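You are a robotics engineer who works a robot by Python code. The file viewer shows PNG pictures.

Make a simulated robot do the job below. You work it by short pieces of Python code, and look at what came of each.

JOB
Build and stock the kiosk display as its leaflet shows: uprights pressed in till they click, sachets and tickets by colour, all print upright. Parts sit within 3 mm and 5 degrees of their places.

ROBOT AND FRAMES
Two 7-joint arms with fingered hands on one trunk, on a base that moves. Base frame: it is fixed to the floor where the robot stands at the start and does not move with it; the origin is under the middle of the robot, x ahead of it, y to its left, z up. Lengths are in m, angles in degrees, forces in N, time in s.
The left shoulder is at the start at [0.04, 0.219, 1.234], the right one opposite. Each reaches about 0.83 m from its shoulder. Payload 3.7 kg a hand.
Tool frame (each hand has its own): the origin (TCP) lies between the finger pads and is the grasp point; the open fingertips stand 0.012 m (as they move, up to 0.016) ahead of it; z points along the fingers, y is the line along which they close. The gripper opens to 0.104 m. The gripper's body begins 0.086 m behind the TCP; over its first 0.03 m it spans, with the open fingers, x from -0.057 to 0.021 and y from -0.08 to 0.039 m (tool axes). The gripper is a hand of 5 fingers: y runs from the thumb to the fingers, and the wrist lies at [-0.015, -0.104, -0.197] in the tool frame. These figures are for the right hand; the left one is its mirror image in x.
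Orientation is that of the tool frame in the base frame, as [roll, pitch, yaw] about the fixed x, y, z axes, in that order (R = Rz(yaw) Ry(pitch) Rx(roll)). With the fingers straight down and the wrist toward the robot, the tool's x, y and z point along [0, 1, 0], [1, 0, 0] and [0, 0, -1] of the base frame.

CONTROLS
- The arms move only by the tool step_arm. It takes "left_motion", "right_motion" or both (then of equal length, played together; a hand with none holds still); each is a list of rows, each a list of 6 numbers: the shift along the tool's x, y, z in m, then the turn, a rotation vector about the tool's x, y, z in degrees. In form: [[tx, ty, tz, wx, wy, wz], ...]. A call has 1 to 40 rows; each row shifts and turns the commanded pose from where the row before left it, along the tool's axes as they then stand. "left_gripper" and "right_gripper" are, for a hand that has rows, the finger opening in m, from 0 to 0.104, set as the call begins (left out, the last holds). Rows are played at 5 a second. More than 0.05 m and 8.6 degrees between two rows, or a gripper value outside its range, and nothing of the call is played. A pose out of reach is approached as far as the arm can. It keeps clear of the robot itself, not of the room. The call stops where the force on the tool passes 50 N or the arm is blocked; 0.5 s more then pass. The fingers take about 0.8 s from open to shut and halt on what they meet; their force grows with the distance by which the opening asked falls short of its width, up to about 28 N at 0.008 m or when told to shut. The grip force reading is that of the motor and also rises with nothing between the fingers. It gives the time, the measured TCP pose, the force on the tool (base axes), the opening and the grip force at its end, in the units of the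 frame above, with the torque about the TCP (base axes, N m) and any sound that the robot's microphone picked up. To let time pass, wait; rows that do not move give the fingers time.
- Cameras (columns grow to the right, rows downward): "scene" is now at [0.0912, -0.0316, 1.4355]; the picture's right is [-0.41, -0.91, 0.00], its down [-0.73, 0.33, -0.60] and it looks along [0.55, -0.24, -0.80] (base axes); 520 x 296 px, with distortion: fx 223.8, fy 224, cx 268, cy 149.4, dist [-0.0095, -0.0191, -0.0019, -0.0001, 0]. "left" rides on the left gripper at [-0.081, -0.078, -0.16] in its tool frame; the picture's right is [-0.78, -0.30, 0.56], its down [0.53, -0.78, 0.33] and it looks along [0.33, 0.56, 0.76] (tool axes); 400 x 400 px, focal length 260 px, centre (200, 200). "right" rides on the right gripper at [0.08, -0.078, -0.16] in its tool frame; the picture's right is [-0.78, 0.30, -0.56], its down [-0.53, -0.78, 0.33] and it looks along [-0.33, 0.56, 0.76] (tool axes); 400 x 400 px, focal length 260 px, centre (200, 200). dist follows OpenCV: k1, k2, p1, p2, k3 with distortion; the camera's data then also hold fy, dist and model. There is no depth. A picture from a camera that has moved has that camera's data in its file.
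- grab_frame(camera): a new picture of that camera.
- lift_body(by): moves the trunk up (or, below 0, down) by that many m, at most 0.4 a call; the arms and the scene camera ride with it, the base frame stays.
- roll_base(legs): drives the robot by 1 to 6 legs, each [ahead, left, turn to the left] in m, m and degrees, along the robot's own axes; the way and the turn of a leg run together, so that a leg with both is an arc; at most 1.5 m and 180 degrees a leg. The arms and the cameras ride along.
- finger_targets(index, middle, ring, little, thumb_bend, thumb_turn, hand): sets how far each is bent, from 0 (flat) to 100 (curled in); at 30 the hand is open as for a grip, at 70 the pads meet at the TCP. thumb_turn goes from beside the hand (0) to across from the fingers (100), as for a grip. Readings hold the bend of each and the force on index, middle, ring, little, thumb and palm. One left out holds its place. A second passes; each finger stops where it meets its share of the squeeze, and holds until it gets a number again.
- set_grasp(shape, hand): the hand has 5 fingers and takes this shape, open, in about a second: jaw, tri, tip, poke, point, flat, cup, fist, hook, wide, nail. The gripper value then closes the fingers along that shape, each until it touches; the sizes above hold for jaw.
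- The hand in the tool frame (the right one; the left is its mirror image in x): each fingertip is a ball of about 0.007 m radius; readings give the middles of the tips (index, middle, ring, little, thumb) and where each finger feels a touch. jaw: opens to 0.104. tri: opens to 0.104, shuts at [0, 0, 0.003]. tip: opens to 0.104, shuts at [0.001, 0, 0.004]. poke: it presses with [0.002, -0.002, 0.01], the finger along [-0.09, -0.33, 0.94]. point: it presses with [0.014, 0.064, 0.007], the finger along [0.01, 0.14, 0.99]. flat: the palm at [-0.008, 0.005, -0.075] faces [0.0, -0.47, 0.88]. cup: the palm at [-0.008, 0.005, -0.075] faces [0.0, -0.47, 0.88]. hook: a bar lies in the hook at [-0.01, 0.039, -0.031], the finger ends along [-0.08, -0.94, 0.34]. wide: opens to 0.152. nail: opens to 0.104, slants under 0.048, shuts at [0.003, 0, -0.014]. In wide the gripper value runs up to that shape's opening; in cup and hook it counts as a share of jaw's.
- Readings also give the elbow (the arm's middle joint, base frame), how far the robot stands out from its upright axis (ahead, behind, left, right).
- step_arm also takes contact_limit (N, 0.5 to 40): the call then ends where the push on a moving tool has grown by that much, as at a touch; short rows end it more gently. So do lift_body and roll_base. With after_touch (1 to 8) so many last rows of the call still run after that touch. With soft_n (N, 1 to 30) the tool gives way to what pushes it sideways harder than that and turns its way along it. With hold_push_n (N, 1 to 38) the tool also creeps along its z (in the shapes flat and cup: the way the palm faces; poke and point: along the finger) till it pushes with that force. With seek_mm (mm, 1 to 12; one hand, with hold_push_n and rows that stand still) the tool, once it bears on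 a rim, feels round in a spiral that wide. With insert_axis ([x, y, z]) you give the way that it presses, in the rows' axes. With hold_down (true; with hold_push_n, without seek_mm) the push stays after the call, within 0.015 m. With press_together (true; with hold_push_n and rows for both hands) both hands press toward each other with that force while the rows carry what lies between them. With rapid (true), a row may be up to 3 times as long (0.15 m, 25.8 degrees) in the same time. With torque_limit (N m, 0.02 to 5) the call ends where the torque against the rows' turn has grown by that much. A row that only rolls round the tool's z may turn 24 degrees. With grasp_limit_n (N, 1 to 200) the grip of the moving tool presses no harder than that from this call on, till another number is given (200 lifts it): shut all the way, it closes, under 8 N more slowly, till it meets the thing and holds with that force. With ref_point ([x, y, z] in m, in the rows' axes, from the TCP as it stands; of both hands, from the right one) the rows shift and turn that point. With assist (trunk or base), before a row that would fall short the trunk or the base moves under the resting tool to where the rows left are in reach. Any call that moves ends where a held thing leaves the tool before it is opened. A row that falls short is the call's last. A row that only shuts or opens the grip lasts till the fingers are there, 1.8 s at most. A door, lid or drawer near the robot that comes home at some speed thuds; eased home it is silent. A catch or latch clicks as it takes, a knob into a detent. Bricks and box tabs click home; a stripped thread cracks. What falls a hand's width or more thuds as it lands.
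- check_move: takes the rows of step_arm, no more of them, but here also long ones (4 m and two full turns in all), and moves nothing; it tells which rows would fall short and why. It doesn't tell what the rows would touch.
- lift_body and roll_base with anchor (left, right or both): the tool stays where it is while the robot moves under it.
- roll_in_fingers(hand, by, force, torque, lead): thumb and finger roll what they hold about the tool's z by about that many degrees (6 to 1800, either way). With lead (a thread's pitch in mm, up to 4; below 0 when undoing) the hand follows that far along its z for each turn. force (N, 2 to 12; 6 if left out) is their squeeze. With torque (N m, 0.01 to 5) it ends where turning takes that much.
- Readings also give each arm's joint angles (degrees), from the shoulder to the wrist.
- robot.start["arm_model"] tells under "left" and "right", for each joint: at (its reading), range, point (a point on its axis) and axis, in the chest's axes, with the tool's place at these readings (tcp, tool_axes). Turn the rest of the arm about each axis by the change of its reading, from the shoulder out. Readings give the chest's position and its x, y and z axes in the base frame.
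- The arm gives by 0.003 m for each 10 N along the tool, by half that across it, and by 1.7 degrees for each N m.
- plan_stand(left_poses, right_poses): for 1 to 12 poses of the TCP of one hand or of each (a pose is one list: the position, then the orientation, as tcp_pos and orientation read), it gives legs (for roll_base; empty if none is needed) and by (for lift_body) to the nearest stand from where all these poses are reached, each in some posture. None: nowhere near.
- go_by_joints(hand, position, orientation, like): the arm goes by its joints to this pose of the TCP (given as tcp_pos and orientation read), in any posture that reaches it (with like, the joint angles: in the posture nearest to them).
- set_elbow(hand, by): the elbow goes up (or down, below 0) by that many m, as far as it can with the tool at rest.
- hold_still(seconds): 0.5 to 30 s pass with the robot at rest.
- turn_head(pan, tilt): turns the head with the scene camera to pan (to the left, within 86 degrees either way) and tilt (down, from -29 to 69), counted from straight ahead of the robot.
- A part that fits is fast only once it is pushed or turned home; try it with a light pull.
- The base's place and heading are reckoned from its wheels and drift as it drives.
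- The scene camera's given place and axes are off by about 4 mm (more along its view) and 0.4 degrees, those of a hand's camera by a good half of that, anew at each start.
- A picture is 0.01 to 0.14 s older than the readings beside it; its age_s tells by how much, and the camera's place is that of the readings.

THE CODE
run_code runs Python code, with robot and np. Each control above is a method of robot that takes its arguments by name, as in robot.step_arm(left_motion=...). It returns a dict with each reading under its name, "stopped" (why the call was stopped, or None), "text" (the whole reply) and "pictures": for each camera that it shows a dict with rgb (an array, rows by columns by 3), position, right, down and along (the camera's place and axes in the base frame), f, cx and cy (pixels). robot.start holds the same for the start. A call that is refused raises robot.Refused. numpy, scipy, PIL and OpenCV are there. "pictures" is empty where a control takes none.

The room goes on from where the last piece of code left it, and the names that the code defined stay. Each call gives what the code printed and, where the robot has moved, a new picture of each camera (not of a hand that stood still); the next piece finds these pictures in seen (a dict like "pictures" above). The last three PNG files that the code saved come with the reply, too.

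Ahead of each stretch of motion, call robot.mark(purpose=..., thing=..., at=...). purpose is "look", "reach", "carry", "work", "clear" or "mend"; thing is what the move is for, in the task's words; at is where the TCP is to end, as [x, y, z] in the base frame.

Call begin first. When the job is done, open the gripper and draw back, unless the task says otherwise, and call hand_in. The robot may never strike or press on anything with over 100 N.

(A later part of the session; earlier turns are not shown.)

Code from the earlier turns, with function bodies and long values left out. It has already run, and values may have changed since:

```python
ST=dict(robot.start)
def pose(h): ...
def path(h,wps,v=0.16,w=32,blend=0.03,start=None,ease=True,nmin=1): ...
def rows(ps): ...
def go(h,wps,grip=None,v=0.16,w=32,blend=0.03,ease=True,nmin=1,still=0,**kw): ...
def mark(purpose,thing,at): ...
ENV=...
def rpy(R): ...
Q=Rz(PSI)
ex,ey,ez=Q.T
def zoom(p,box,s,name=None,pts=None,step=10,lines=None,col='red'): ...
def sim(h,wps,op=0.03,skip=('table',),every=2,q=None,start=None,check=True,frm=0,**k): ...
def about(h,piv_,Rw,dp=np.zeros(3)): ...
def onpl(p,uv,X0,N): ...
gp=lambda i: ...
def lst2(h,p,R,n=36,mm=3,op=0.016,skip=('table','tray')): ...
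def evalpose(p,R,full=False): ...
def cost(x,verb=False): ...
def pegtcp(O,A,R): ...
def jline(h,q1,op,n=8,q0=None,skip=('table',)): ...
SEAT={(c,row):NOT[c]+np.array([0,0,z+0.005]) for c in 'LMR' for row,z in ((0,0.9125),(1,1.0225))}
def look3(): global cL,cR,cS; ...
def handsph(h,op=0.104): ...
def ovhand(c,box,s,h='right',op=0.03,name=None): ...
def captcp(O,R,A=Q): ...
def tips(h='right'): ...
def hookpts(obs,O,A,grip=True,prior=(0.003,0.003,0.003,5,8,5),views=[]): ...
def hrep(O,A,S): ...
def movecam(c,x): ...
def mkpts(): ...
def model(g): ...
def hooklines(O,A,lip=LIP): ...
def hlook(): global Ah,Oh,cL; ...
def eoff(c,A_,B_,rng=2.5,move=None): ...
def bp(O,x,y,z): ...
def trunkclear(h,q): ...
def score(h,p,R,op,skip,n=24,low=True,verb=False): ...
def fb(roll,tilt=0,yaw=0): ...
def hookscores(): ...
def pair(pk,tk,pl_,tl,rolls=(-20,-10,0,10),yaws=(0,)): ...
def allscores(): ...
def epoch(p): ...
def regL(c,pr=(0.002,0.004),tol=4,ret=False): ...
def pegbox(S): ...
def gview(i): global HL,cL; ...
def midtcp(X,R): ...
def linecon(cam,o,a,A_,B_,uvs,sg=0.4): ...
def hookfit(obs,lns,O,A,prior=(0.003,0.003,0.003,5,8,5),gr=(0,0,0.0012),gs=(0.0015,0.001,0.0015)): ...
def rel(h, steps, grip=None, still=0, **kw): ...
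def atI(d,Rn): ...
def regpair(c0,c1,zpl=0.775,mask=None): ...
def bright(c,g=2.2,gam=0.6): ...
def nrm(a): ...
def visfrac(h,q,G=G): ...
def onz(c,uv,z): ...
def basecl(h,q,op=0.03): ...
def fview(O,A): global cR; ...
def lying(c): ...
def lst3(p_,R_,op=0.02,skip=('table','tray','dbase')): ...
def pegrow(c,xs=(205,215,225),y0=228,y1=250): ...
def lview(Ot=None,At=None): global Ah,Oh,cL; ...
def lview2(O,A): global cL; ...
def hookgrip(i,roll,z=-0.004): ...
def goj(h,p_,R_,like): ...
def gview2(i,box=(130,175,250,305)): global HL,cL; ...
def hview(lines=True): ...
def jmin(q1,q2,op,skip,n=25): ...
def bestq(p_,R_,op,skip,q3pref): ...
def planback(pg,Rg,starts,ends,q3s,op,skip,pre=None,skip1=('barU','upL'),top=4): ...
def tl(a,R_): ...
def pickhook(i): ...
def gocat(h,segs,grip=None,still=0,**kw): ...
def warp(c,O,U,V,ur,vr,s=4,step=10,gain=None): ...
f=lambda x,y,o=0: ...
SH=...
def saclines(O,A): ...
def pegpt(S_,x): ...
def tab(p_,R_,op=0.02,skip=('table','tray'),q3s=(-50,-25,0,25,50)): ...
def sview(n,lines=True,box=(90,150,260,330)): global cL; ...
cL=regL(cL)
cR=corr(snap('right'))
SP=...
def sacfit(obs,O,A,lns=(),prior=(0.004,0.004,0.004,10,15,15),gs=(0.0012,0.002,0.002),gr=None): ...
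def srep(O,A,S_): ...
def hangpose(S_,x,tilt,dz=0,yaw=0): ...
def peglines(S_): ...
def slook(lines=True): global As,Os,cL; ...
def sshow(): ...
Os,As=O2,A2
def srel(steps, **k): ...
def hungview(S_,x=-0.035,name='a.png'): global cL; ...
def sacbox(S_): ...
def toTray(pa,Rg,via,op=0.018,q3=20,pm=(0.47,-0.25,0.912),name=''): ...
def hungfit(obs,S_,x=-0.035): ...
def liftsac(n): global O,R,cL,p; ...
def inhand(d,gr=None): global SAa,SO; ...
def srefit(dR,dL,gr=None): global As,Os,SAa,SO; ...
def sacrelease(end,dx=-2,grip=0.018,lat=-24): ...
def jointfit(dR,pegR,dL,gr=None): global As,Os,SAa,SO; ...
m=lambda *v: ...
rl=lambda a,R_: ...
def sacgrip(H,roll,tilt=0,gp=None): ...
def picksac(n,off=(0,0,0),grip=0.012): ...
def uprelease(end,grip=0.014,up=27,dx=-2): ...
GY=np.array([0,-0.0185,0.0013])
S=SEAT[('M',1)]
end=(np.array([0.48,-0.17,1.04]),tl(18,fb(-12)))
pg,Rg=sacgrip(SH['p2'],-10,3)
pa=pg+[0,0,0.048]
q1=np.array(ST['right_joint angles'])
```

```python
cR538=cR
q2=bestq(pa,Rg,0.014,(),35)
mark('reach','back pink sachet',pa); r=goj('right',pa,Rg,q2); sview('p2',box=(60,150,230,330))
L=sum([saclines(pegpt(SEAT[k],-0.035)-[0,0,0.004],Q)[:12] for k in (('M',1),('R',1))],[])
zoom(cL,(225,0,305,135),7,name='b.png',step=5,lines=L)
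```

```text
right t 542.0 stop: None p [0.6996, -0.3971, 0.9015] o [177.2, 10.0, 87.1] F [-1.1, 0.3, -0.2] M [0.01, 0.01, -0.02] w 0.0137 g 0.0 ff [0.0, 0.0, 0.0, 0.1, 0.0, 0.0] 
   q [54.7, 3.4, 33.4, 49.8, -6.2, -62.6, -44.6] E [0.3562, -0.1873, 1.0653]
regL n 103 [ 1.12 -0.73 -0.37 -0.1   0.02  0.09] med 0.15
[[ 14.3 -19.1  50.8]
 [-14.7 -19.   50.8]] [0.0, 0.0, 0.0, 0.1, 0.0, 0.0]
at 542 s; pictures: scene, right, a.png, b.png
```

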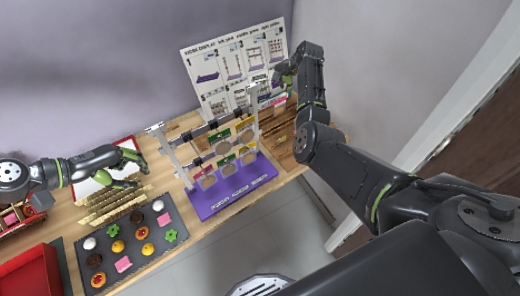

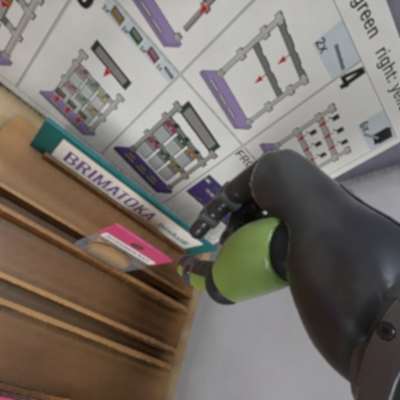

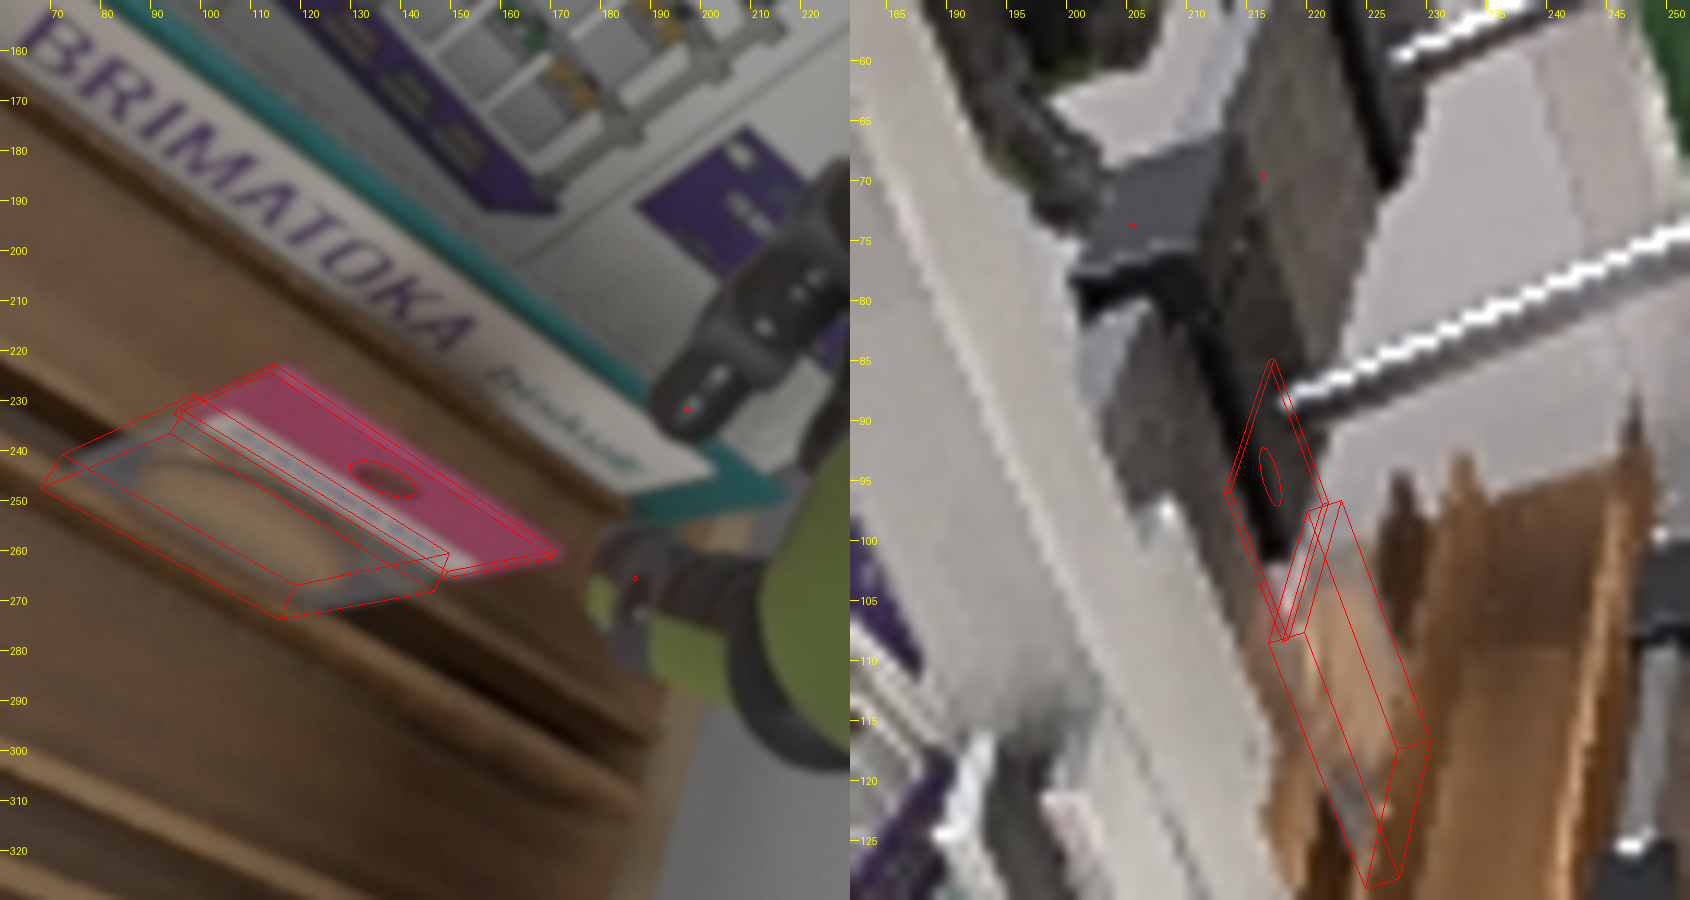

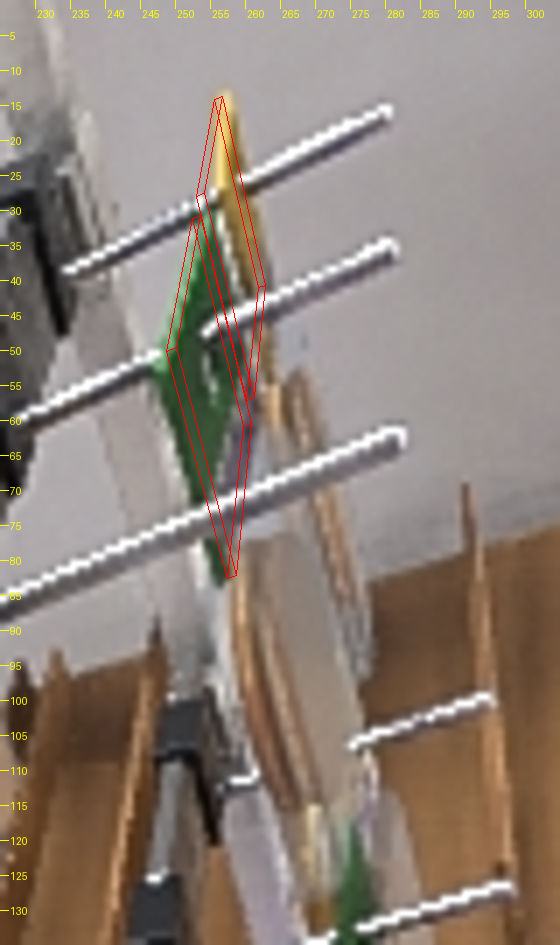

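```python
mark('reach','back pink sachet',pg)
picksac('p2',off=(1,-1.5,-1))
liftsac('p2')
```

```text
[ -0.199  -19.0503  50.8091] [  1.199   -0.4497 -49.8091]
right t 543.8 stop: None p [0.7007, -0.3957, 0.8512] o [177.1, 10.0, 87.1] F [-0.5, 0.8, -0.3] M [-0.02, -0.01, 0.03] w 0.0123 g 0.1 ff [0.0, 0.0, 0.1, 0.0, 0.0, 0.0] 
   q [53.7, 5.1, 33.6, 40.5, -4.5, -53.5, -45.4] E [0.3529, -0.198, 1.0599]
   >> right joints allow a turn about the tool's z of: [70.0, -20.0]
[  1.2537 -17.2573   0.5165] [0.0, 0.0, 0.1, 0.0, 0.0, 0.0]
right t 545.1 stop: None p [0.7007, -0.3958, 0.8513] o [177.1, 10.0, 87.1] F [0.2, -0.2, 0.3] M [0.01, -0.04, 0.0] w 0.0001 g 7.2 ff [7.2, 0.1, 0.0, 0.1, 7.1, 0.0] 
   q [53.7, 5.1, 33.6, 40.6, -4.5, -53.5, -45.4] E [0.3529, -0.198, 1.0599]
   >> right joints allow a turn about the tool's z of: [70.0, -20.0]
[[0.0009, 0.0009, 0.0035], None, None, None, [-0.0005, -0.0016, 0.0036]]
[[  5.6 -16.3  -0.3]
 [ -5.4 -18.7   0.4]]
right t 547.0 stop: None p [0.7011, -0.3957, 0.898] o [177.2, 10.0, 87.1] F [-0.1, -0.4, -0.2] M [0.02, -0.01, 0.05] w 0.0001 g 7.5 ff [7.2, 0.0, 0.1, 0.0, 7.2, 0.0] 
   q [54.8, 3.9, 32.4, 48.6, -5.6, -61.9, -43.9] E [0.3544, -0.1899, 1.0661]
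   >> right joints allow a turn about the tool's z of: [80.0, -20.0]
[[0.0008, 0.0009, 0.0039], None, None, None, [-0.0003, -0.0012, 0.0029]] [0.0013, 0.0053, 0.0035] [-0.0004, -0.007, 0.0035]
regL n 101 [ 1.01 -0.85 -0.36 -0.08  0.01  0.11] med 0.11
at 547 s; pictures: scene, right, b.png
```

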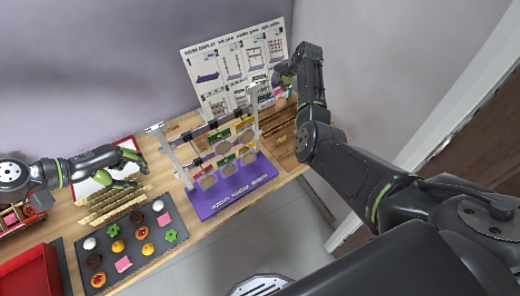

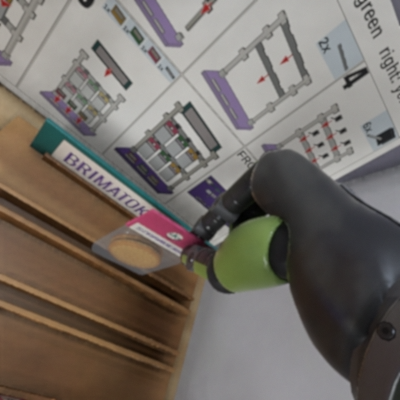

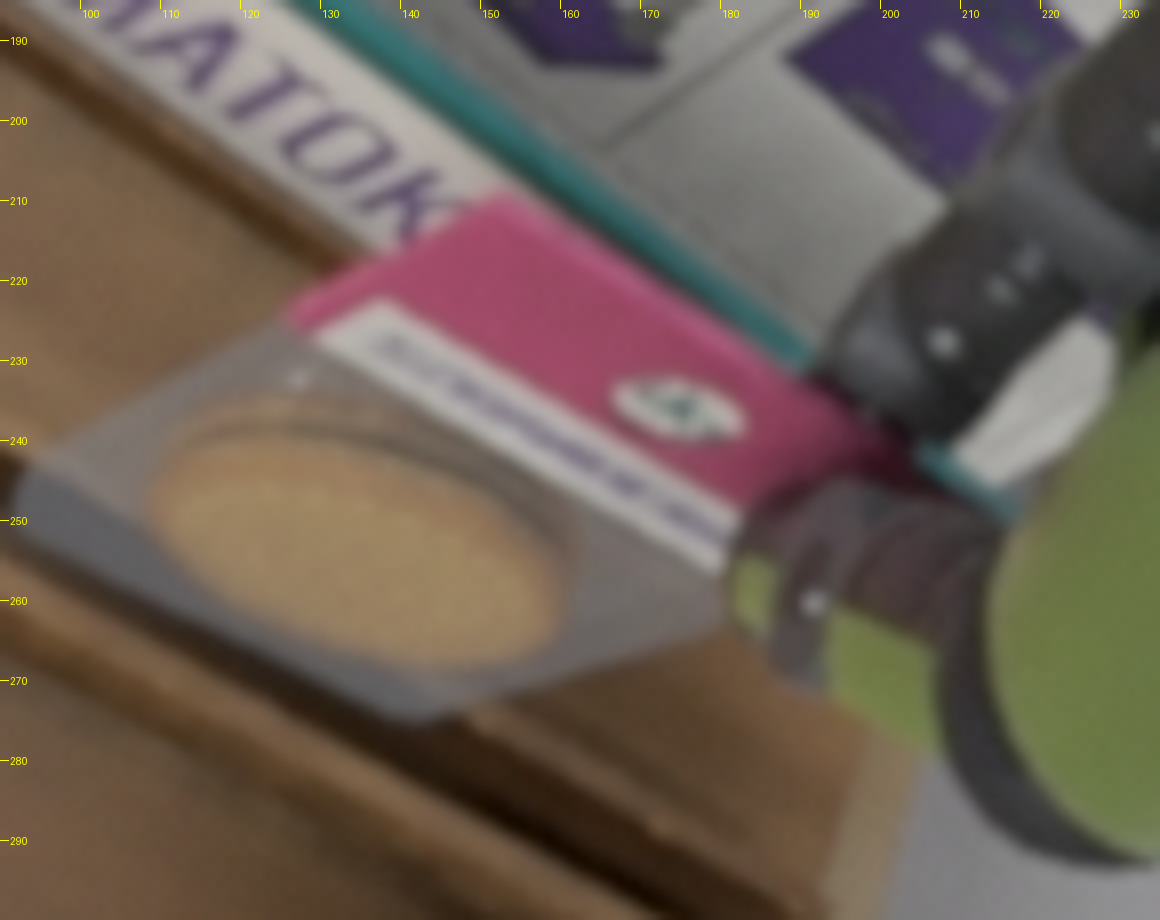

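```python
GY=np.array([0,-0.0175,0.000])
inhand({'TL':(153,208.3),'BL':(125.3,224.3),'H':(174.7,236),'pL':(90.5,250.5),'pR':(140.5,276.5),'lTL':(138,222),'lBL':(129.3,227.3)},gr=GY)
S=SEAT[('L',1)]; ENV.pop('sachB')
pt,Rt=hangpose(S,-0.077,8,yaw=0); print(pt,rpy(Rt))
p,R=pose('right')
W=[(np.array([0.60,-0.39,0.925]),tl(5,R)),(np.array([0.505,-0.30,0.975]),tl(12,R)),(np.array([0.483,-0.19,1.015]),tl(4,Rt)),(pt-0.028*ex+[0,-0.01,0.002],tl(3,Rt)),(pt,Rt)]
q_,_=sim('right',W,op=0.002,skip=('table','tray'),v=0.14,every=2)
pf,Rf=hangpose(S,-0.035,6,dz=-0.003); print(rpy(Rf)); tab(pf,Rf,0.014,skip=('table','pegL1'),q3s=(-55,-45,-30))
```

```text
fit mm [ 1.9 -0.7 -0.2] deg [-1.09  2.21 -5.59] sd [1.  0.7 1.4] [0.79 0.77 1.34] rms 0.90 n 23
[-0.4  0.2 -0.   1.4  0.9  1.4 -1.7 -0.4  1.8  0.4  0.2 -1.2 -0.7 -1.4 -1.7  0.   0.1]
[ 1.9133 -0.4061 -0.3156] [-1.4927  5.1426  2.3632]
[ 0.5156 -0.0017  1.0184] [164.04275990624245, 7.5683769562597085, 82.7558121416077]
23 rows: every row is in reach
   [ 0.701 -0.396  0.898] [ 55   4  32  48  -6 -61 -44] e0.000 E [ 0.36 -0.19  1.07] (0.06, 'upR:22')
   [ 0.68  -0.394  0.904] [ 50   2  33  59  -4 -66 -46] e0.000 E [ 0.35 -0.18  1.04] (0.056, 'upR:22')
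   [ 0.627 -0.392  0.918] [ 42  -1  36  79   1 -76 -49] e0.000 E [ 0.32 -0.16  1.01] (0.065, 'upR:22')
   [ 0.581 -0.372  0.935] [ 35  -5  37  95   4 -83 -51] e0.000 E [ 0.3  -0.13  0.98] (0.09, 'upR:22')
   [ 0.543 -0.336  0.955] [ 30 -10  37 111   5 -89 -51] e0.000 E [ 0.28 -0.1   0.97] (0.093, 'post:21')
   [ 0.509 -0.298  0.975] [ 25 -15  36 124   6 -93 -50] e0.000 E [ 0.26 -0.06  0.96] (0.087, 'upR:15')
   [ 0.495 -0.249  0.994] [ 21 -22  31 134   2 -94 -48] e0.000 E [ 0.25 -0.02  0.96] (0.068, 'upR:2')
   [ 0.485 -0.197  1.011] [ 12 -22  17 141  -2 -93 -37] e0.000 E [ 0.21 -0.01  0.95] (0.05, 'sacR1:1')
   [ 0.484 -0.142  1.016] [  5 -22   1 143 -12 -90 -27] e0.008 E [0.18 0.01 0.94] (0.02, 'pegR1:0')
   [ 0.486 -0.086  1.018] [  1 -22 -15 143 -24 -89 -18] e0.001 E [0.16 0.02 0.94] (0.031, 'pegM1:0')
   [ 0.487 -0.03   1.02 ] [ -1 -22 -29 140 -36 -88  -9] e0.000 E [0.15 0.02 0.94] (0.032, 'pegM1:0')
   [ 0.51  -0.003  1.019] [  6 -22 -32 132 -37 -92  -3] e0.000 E [0.18 0.02 0.95] (0.008, 'pegL1:0')
   [ 0.516 -0.002  1.018] [  7 -22 -32 131 -37 -93  -2] e0.000 E [0.18 0.01 0.95] (0.004, 'pegL1:0')
[166.05333411101455, 7.739586046390368, 83.02362823623406]
     [  40   10  -52  121   -3 -107   42] 8 (0.006, 'barU:0') 0.13
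     [  34    5  -46  121  -10 -106   33] 9 (0.006, 'barU:0') 0.11
     [ 18 -15 -31 121 -28 -97   7] 7 (0.006, 'barU:0') 0.0
at 547 s; pictures: scene
```

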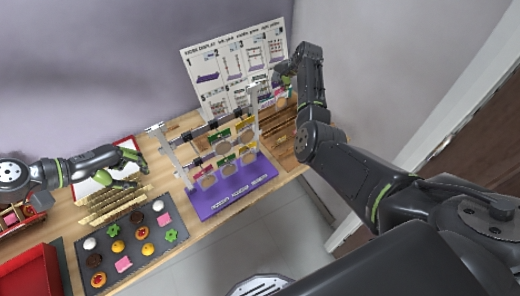

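```python
W=[(np.array([0.60,-0.39,0.925]),tl(5,R)),(np.array([0.505,-0.30,0.975]),tl(12,R)),(np.array([0.48,-0.19,1.015]),tl(4,Rt)),(pt-0.030*ex+[0,-0.01,0.002],tl(3,Rt)),(pt,Rt)]
mark('carry','pink sachet to the upper left peg',pt)
r=go('right',W,v=0.13)
slook()
```

```text
right t 550.9 stop: None p [0.4805, -0.1608, 1.0148] o [160.3, 7.3, 82.7] F [0.0, -0.6, -0.7] M [0.01, -0.01, 0.03] w 0.0001 g 7.7 ff [7.5, 0.1, 0.0, 0.1, 7.5, 0.0] 
   q [8.1, 13.7, -9.7, 143.9, 2.2, -93.2, 7.6] E [0.1456, -0.1814, 0.9306]
   >> right hand out of reach, approached as far as the arm can: row 17 (row 17: joint 4 at its end (1 is at the shoulder); short by 0.008 m and 0.0 degrees)
   >> right joints allow a turn about the tool's z of: [50.0, -270.0]
regL n 103 [ 1.14 -0.75 -0.38 -0.1   0.02  0.09] med 0.12
hole rel tip [ -41.4 -160.3   -2.3] rpy [ -0.1 -11.7   0.4]
at 551 s; pictures: scene, right, a.png, b.png
```

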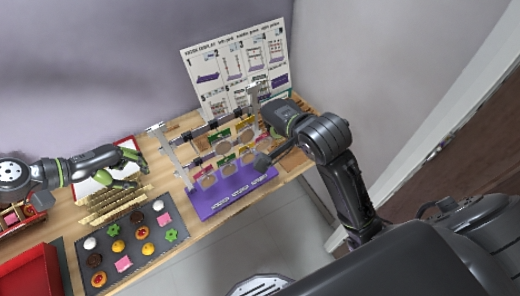

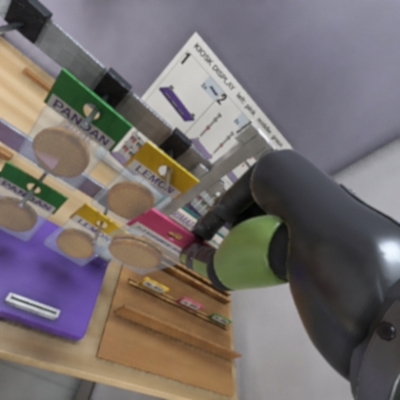

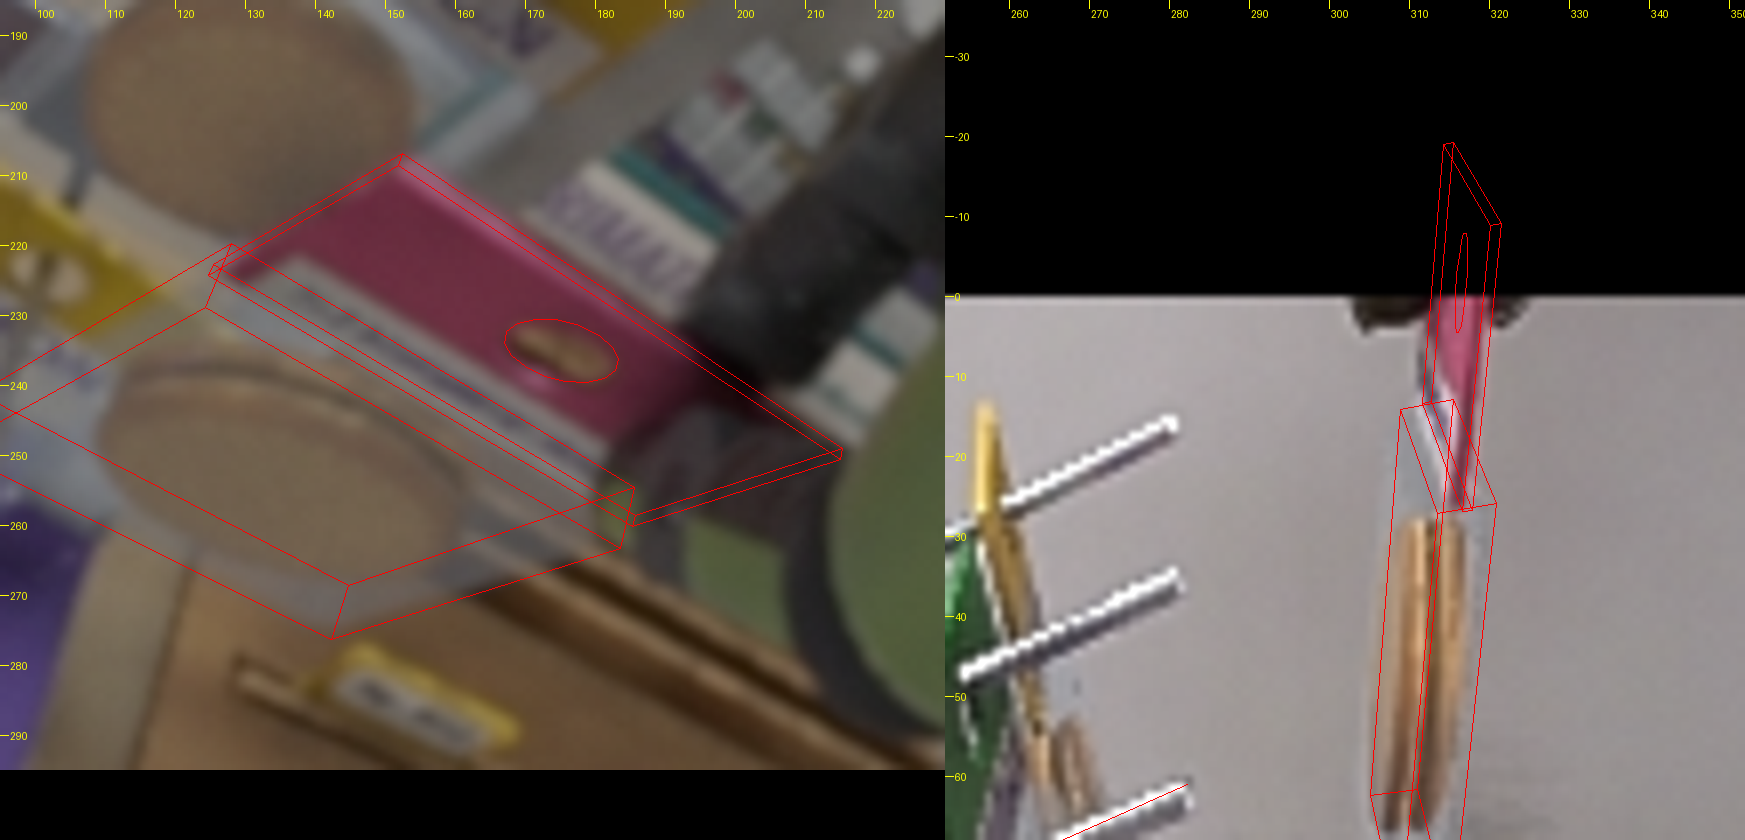

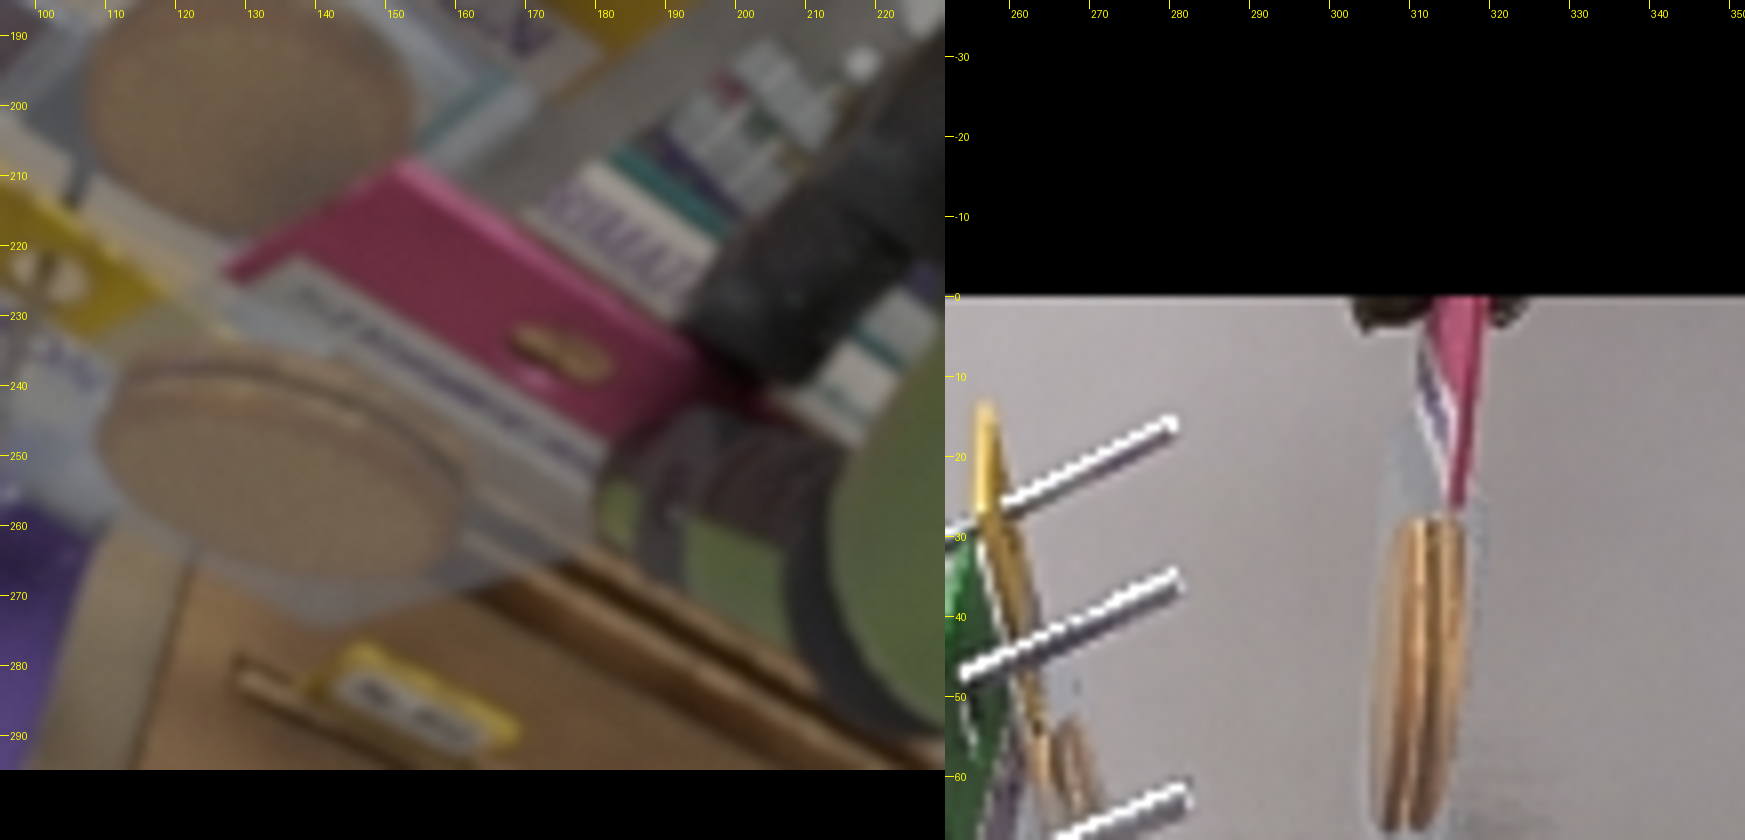

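```python
pt,Rt=hangpose(S,-0.077,7,yaw=0)
W=[(np.array([0.489,-0.11,1.016]),tl(1,Rt)),(pt-0.022*ex+[0,-0.01,0.002],Rt),(pt,Rt)]
ck=robot.check_move(right_motion=rows(path('right',W,v=0.11)))['text']; print(ck[:300])
if 'every row is in reach' in ck:
    r=go('right',W,v=0.11); slook()
```

```text
every row is in reach
right fingertips at the last pose, as now bent (base frame): [[0.524, -0.002, 1.016], [0.501, -0.001, 1.076], [0.495, -0.016, 1.084], [0.492, -0.027, 1.09], [0.513, -0.002, 1.015]]
right t 554.0 stop: None p [0.5173, -0.0029, 1.0198] o [164.8, 7.4, 82.6] F [0.4, -0.1, 0.2] M [0.01, 0.0, 0.0] w 0.0001 g 7.4 ff [7.4, 0.0, 0.0, 0.1, 7.5, 0.0] 
   q [26.4, 1.2, -44.8, 130.3, -18.4, -109.2, 26.4] E [0.2533, -0.1257, 0.9561]
   >> right joints allow a turn about the tool's z of: [20.0, -260.0]
regL n 103 [ 1.18 -0.47  0.19 -0.04  0.03  0.03] med 0.13
hole rel tip [-10.7  -1.1   2.6] rpy [ 0.2 -7.3 -0.3]
at 554 s; pictures: scene, right, a.png, b.png
```

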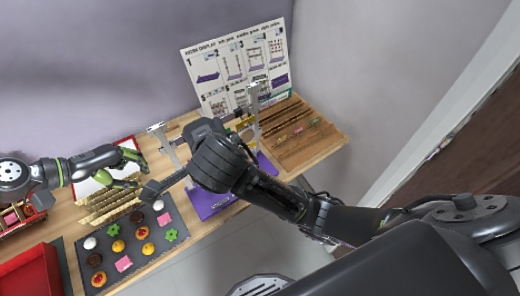

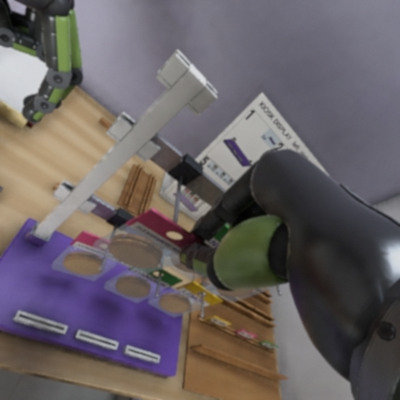

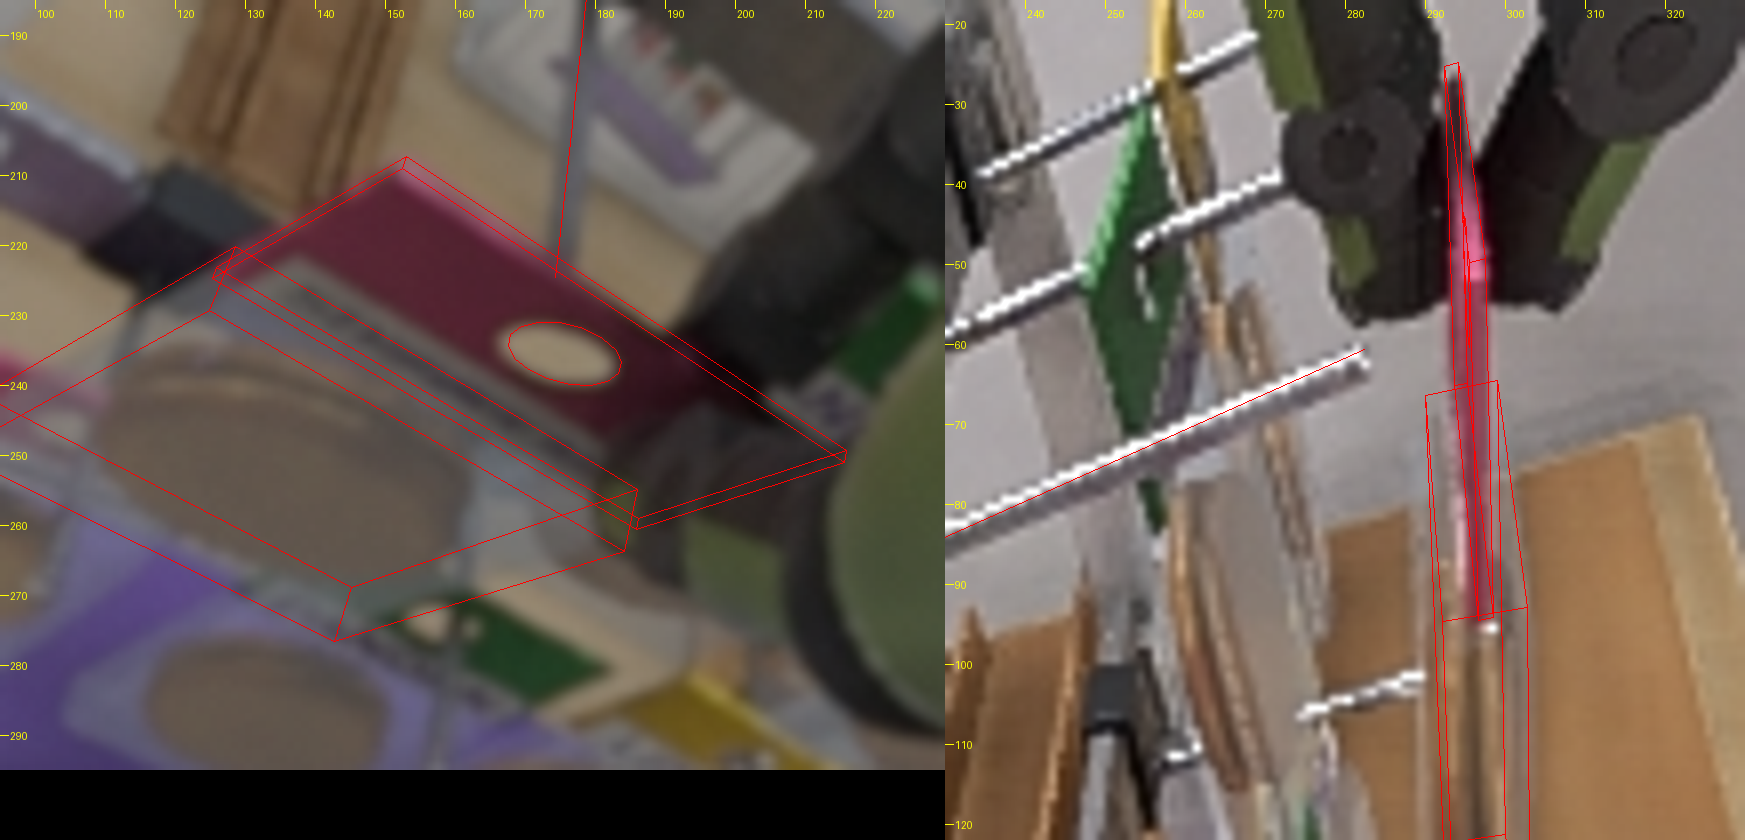

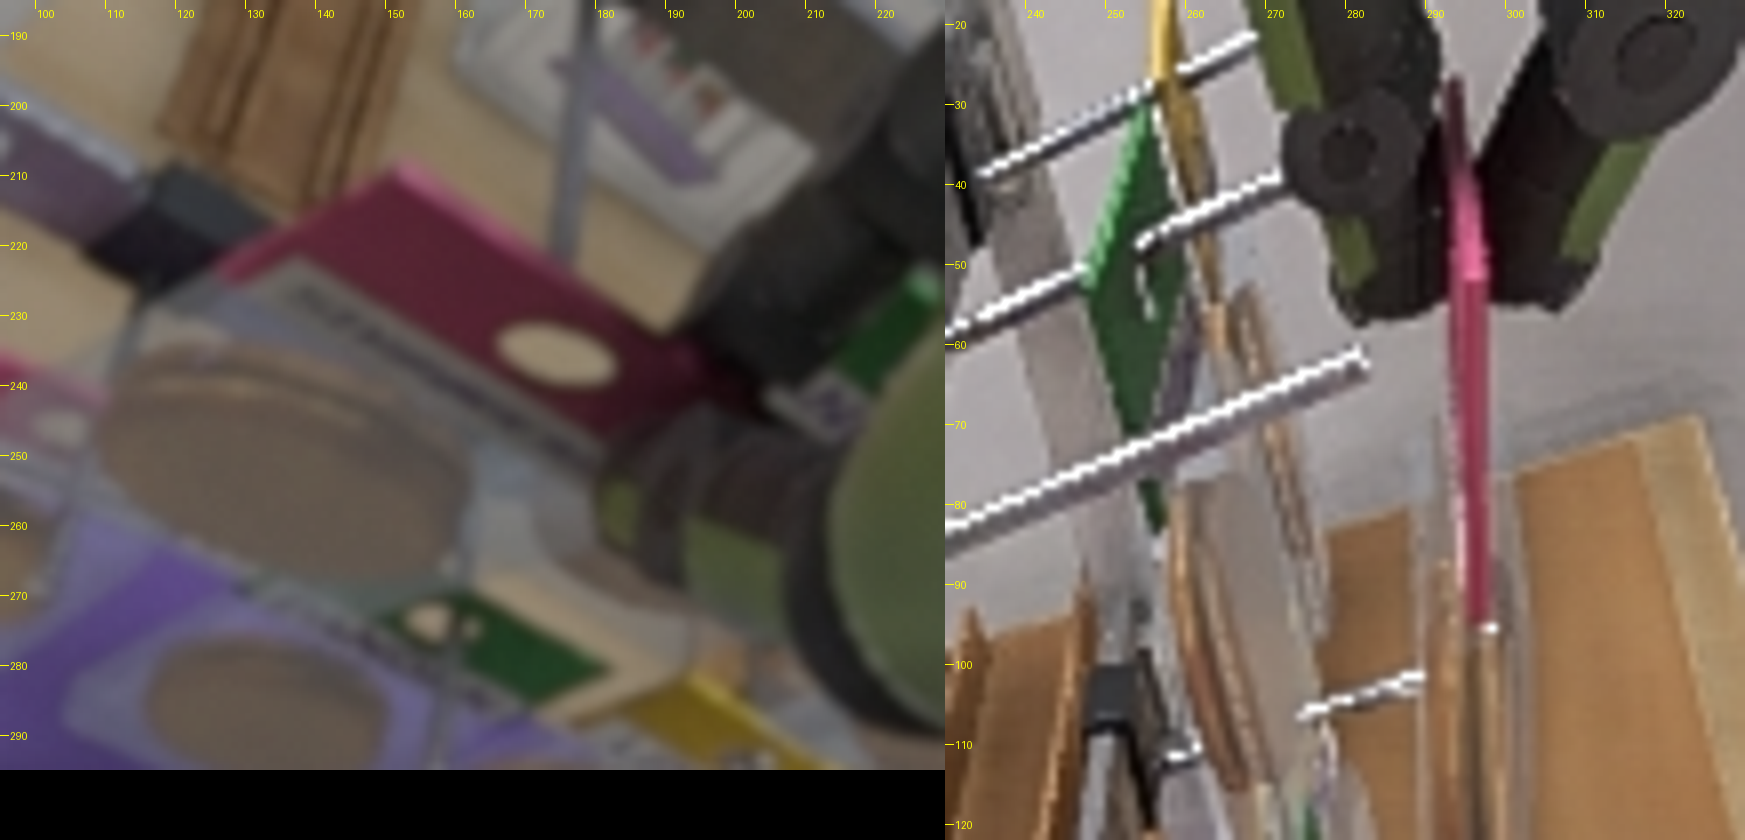

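```python
jointfit({'TL':(152,207.7),'BL':(125.3,224),'H':(174.3,235.7),'lTL':(137.5,221.7),'lBL':(129.3,227)},[(178.4,190),(175,221)],{'TL':(296.7,52),'TR':(293.6,26.5),'mBL':(296.7,95.3)},gr=GY)
mark('carry','pink sachet onto the upper left peg',hangpose(S,-0.056,6)[0])
r=srel([(-0.070,0,-0.3,6.5,0),(-0.055,0,-0.3,6,0.5)],v=0.025,contact_limit=2.2)
slook()
```

```text
[-0.1  0.5 -0.3  1.   1.1  1.   0.4 -1.5 -0.9 -1.8 -0.3 -0.3 -0.2 -0.6  0.4  1.3 -0.  -0.  -1.1  0.   0.7] cam shift [-0.4 -0.2 -0.6]
x -74.9 hole rel axis (y,z) [-1.3  0.4] rpy [-0.4 -8.  -0.4]
right t 555.9 stop: None p [0.5403, -0.0021, 1.0167] o [166.7, 7.4, 83.7] F [0.3, -0.8, 0.5] M [-0.03, 0.03, 0.03] w 0.0001 g 7.5 ff [7.7, 0.1, 0.1, 0.0, 7.6, 0.0] 
   q [28.6, 0.0, -41.9, 125.4, -14.9, -107.4, 25.0] E [0.2623, -0.1227, 0.9628]
   >> right joints allow a turn about the tool's z of: [30.0, -250.0]
regL n 103 [ 1.2  -0.46  0.13 -0.05  0.03  0.01] med 0.13
hole rel tip [12.1  0.4 -1.7] rpy [-0.3 -6.1  0.4]
at 556 s; pictures: scene, right, a.png, b.png
```

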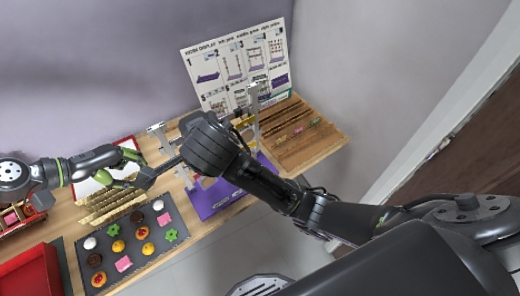

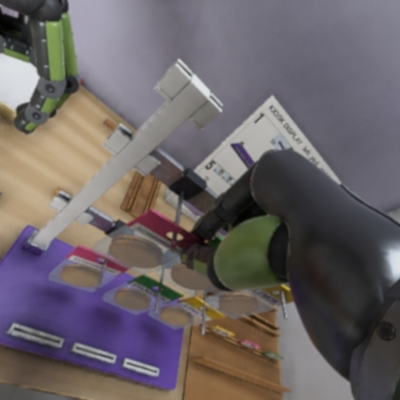

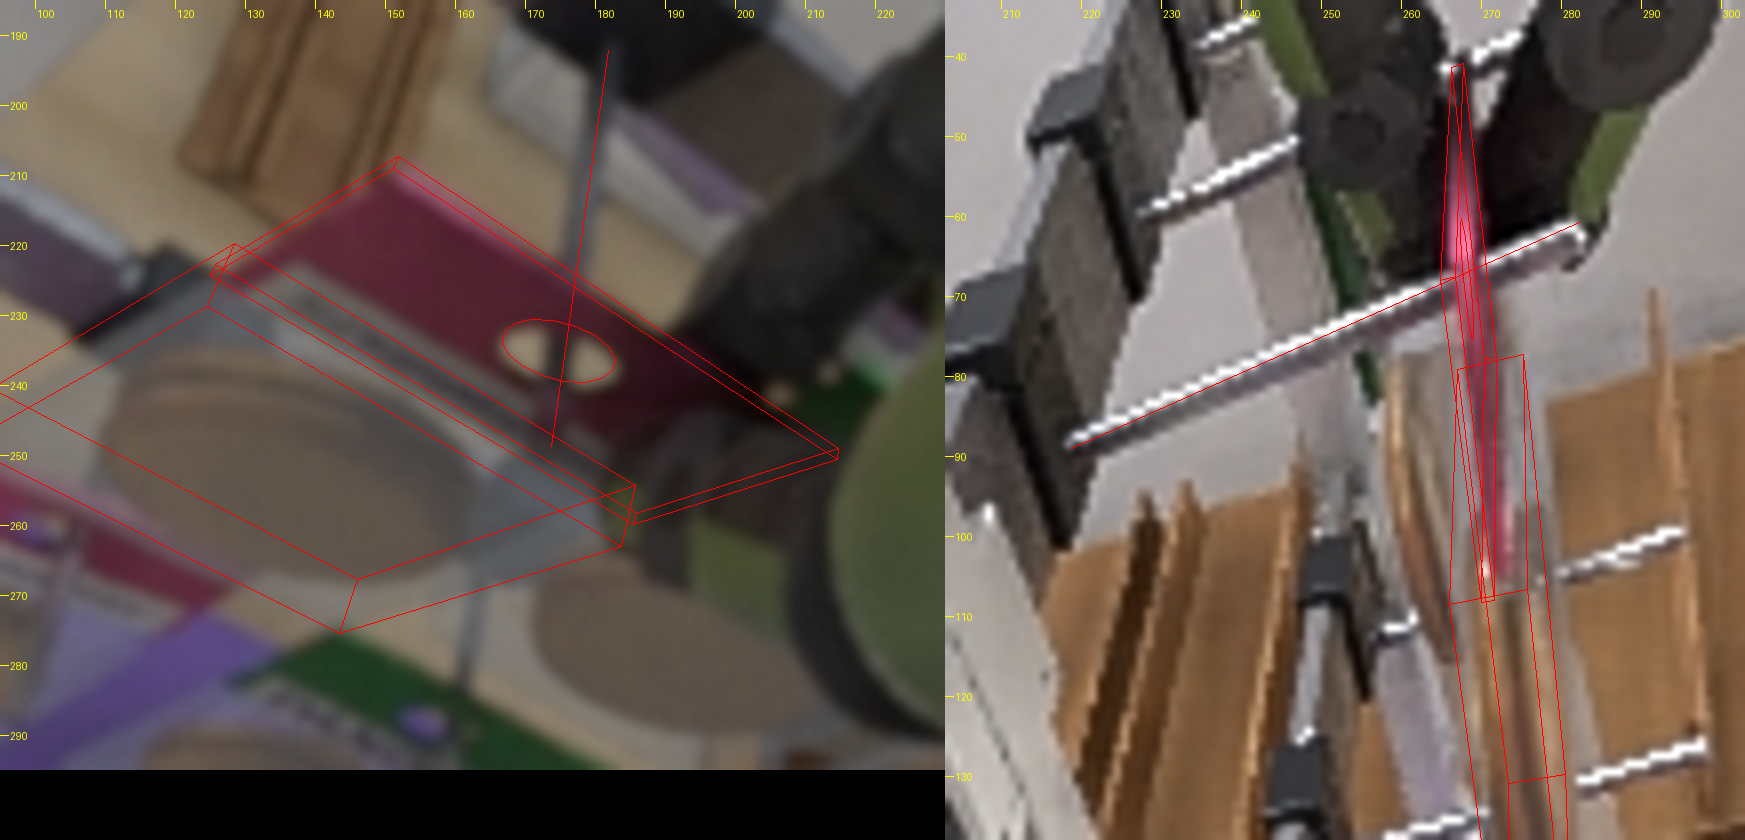

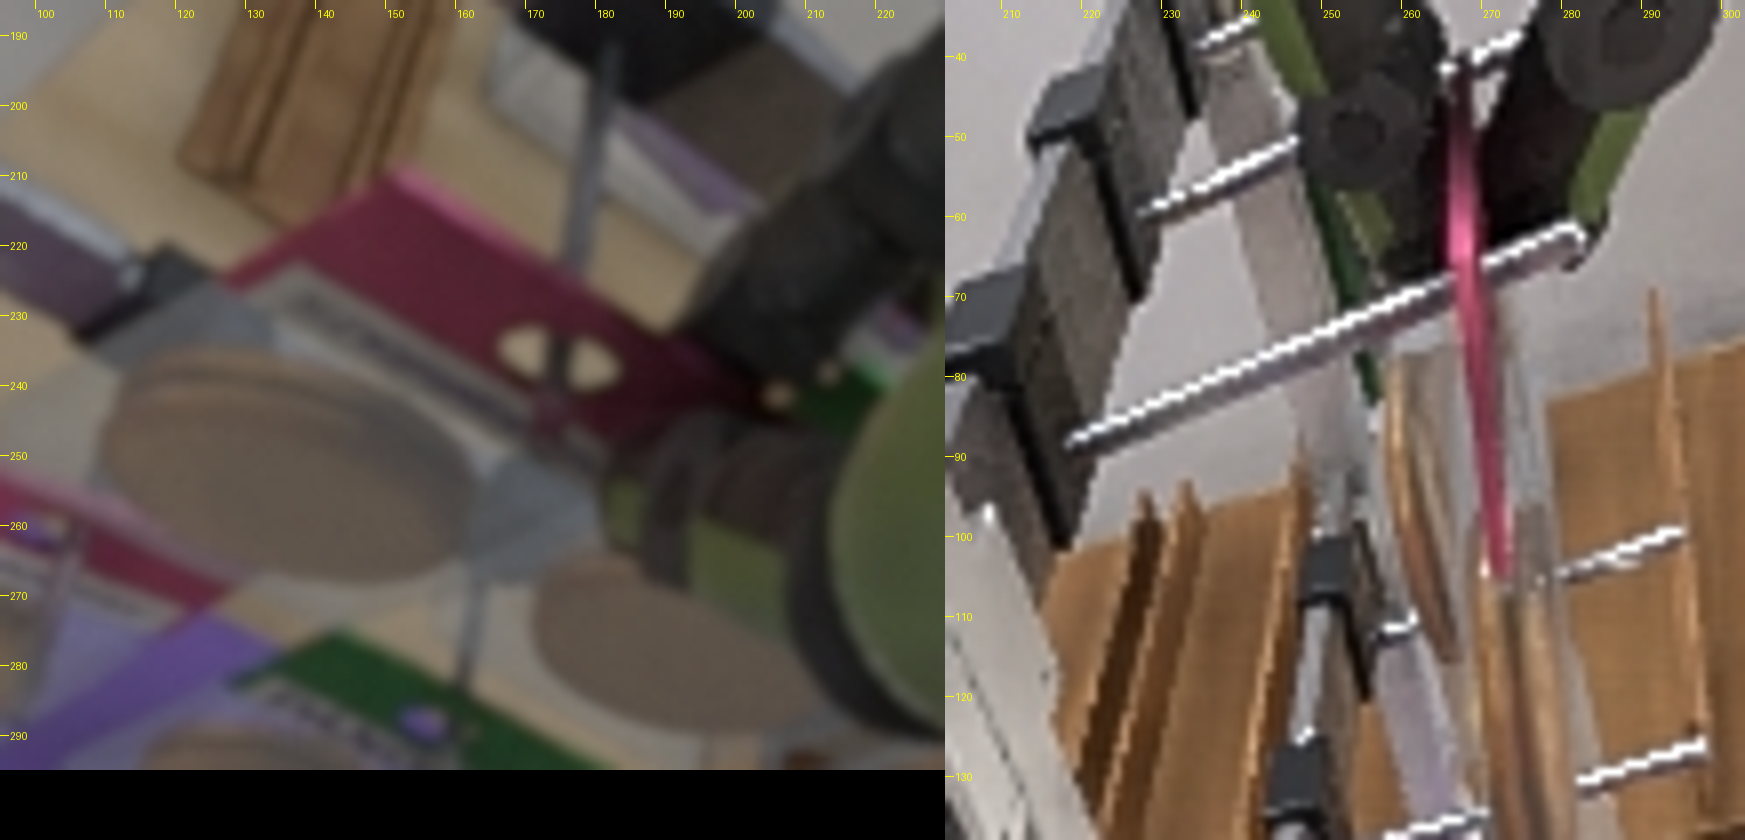

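```python
import inspect
print(Os,S)
jointfit({'TL':(152,208),'BL':(125.5,224.3),'H':(174.7,236),'lTL':(137.5,222)},[(180.5,195),(173.5,246)],{'TL':(267.7,65.5),'TR':(267,41),'mBL':(272.5,105.5)})
print(SP)
```

```text
[0.543  0.0151 1.012 ] [0.5954 0.0126 1.0267]
[ 0.4  0.7 -1.3  0.6  0.2  0.   0.2 -1.7 -0.2 -0.2  0.1 -0.5 -0.   1.6  0.7 -0.5 -1.2  0.  -0.4] cam shift [-0.8 -0.8  0.1]
x -53.2 hole rel axis (y,z) [-0.2 -0.1] rpy [ 0.6 -6.   1.7]
{'H': (-0.001, 0, 0), 'TL': (0, 0.03, 0.012), 'TR': (0, -0.03, 0.012), 'BL': (-0.001, 0.03, -0.0215), 'BR': (-0.001, -0.03, -0.0215), 'pL': (-0.0045, 0.029, -0.082), 'pR': (-0.0045, -0.029, -0.082), 'lTL': (-0.001, 0.0275, -0.0083), 'lBL': (-0.001, 0.0275, -0.0205), 'lTR': (-0.001, -0.0275, -0.0083), 'lBR': (-0.001, -0.0275, -0.0205), 'mBL': (0, 0.03, -0.0215), 'mBR': (0, -0.03, -0.0215), 'pM': (0, 0.029, -0.082), 'bC': (0, 0, -0.0515)}
at 556 s; pictures: none, as the robot has not moved
```

```python
mark('carry','pink sachet',hangpose(S,-0.035,6)[0])
r=srel([(-0.041,-0.3,0,6,1),(-0.035,-2.8,0,6,1)],v=0.03,contact_limit=2.5)
slook()
```

```text
right t 557.4 stop: None p [0.5575, -0.0012, 1.0109] o [167.1, 8.0, 83.3] F [0.2, -1.0, 0.1] M [-0.01, -0.01, -0.01] w 0.0001 g 7.5 ff [7.7, 0.1, 0.0, 0.0, 7.7, 0.0] 
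   q [29.7, -0.7, -41.3, 121.1, -14.7, -105.2, 25.3] E [0.2705, -0.1183, 0.9669]
   >> right joints allow a turn about the tool's z of: [30.0, -240.0]
regL n 103 [ 1.13 -0.5   0.22 -0.03  0.02  0.03] med 0.11
hole rel tip [28.6  1.3 -7.1] rpy [ 0.  -5.5  1.3]
at 557 s; pictures: scene, right, a.png, b.png
```

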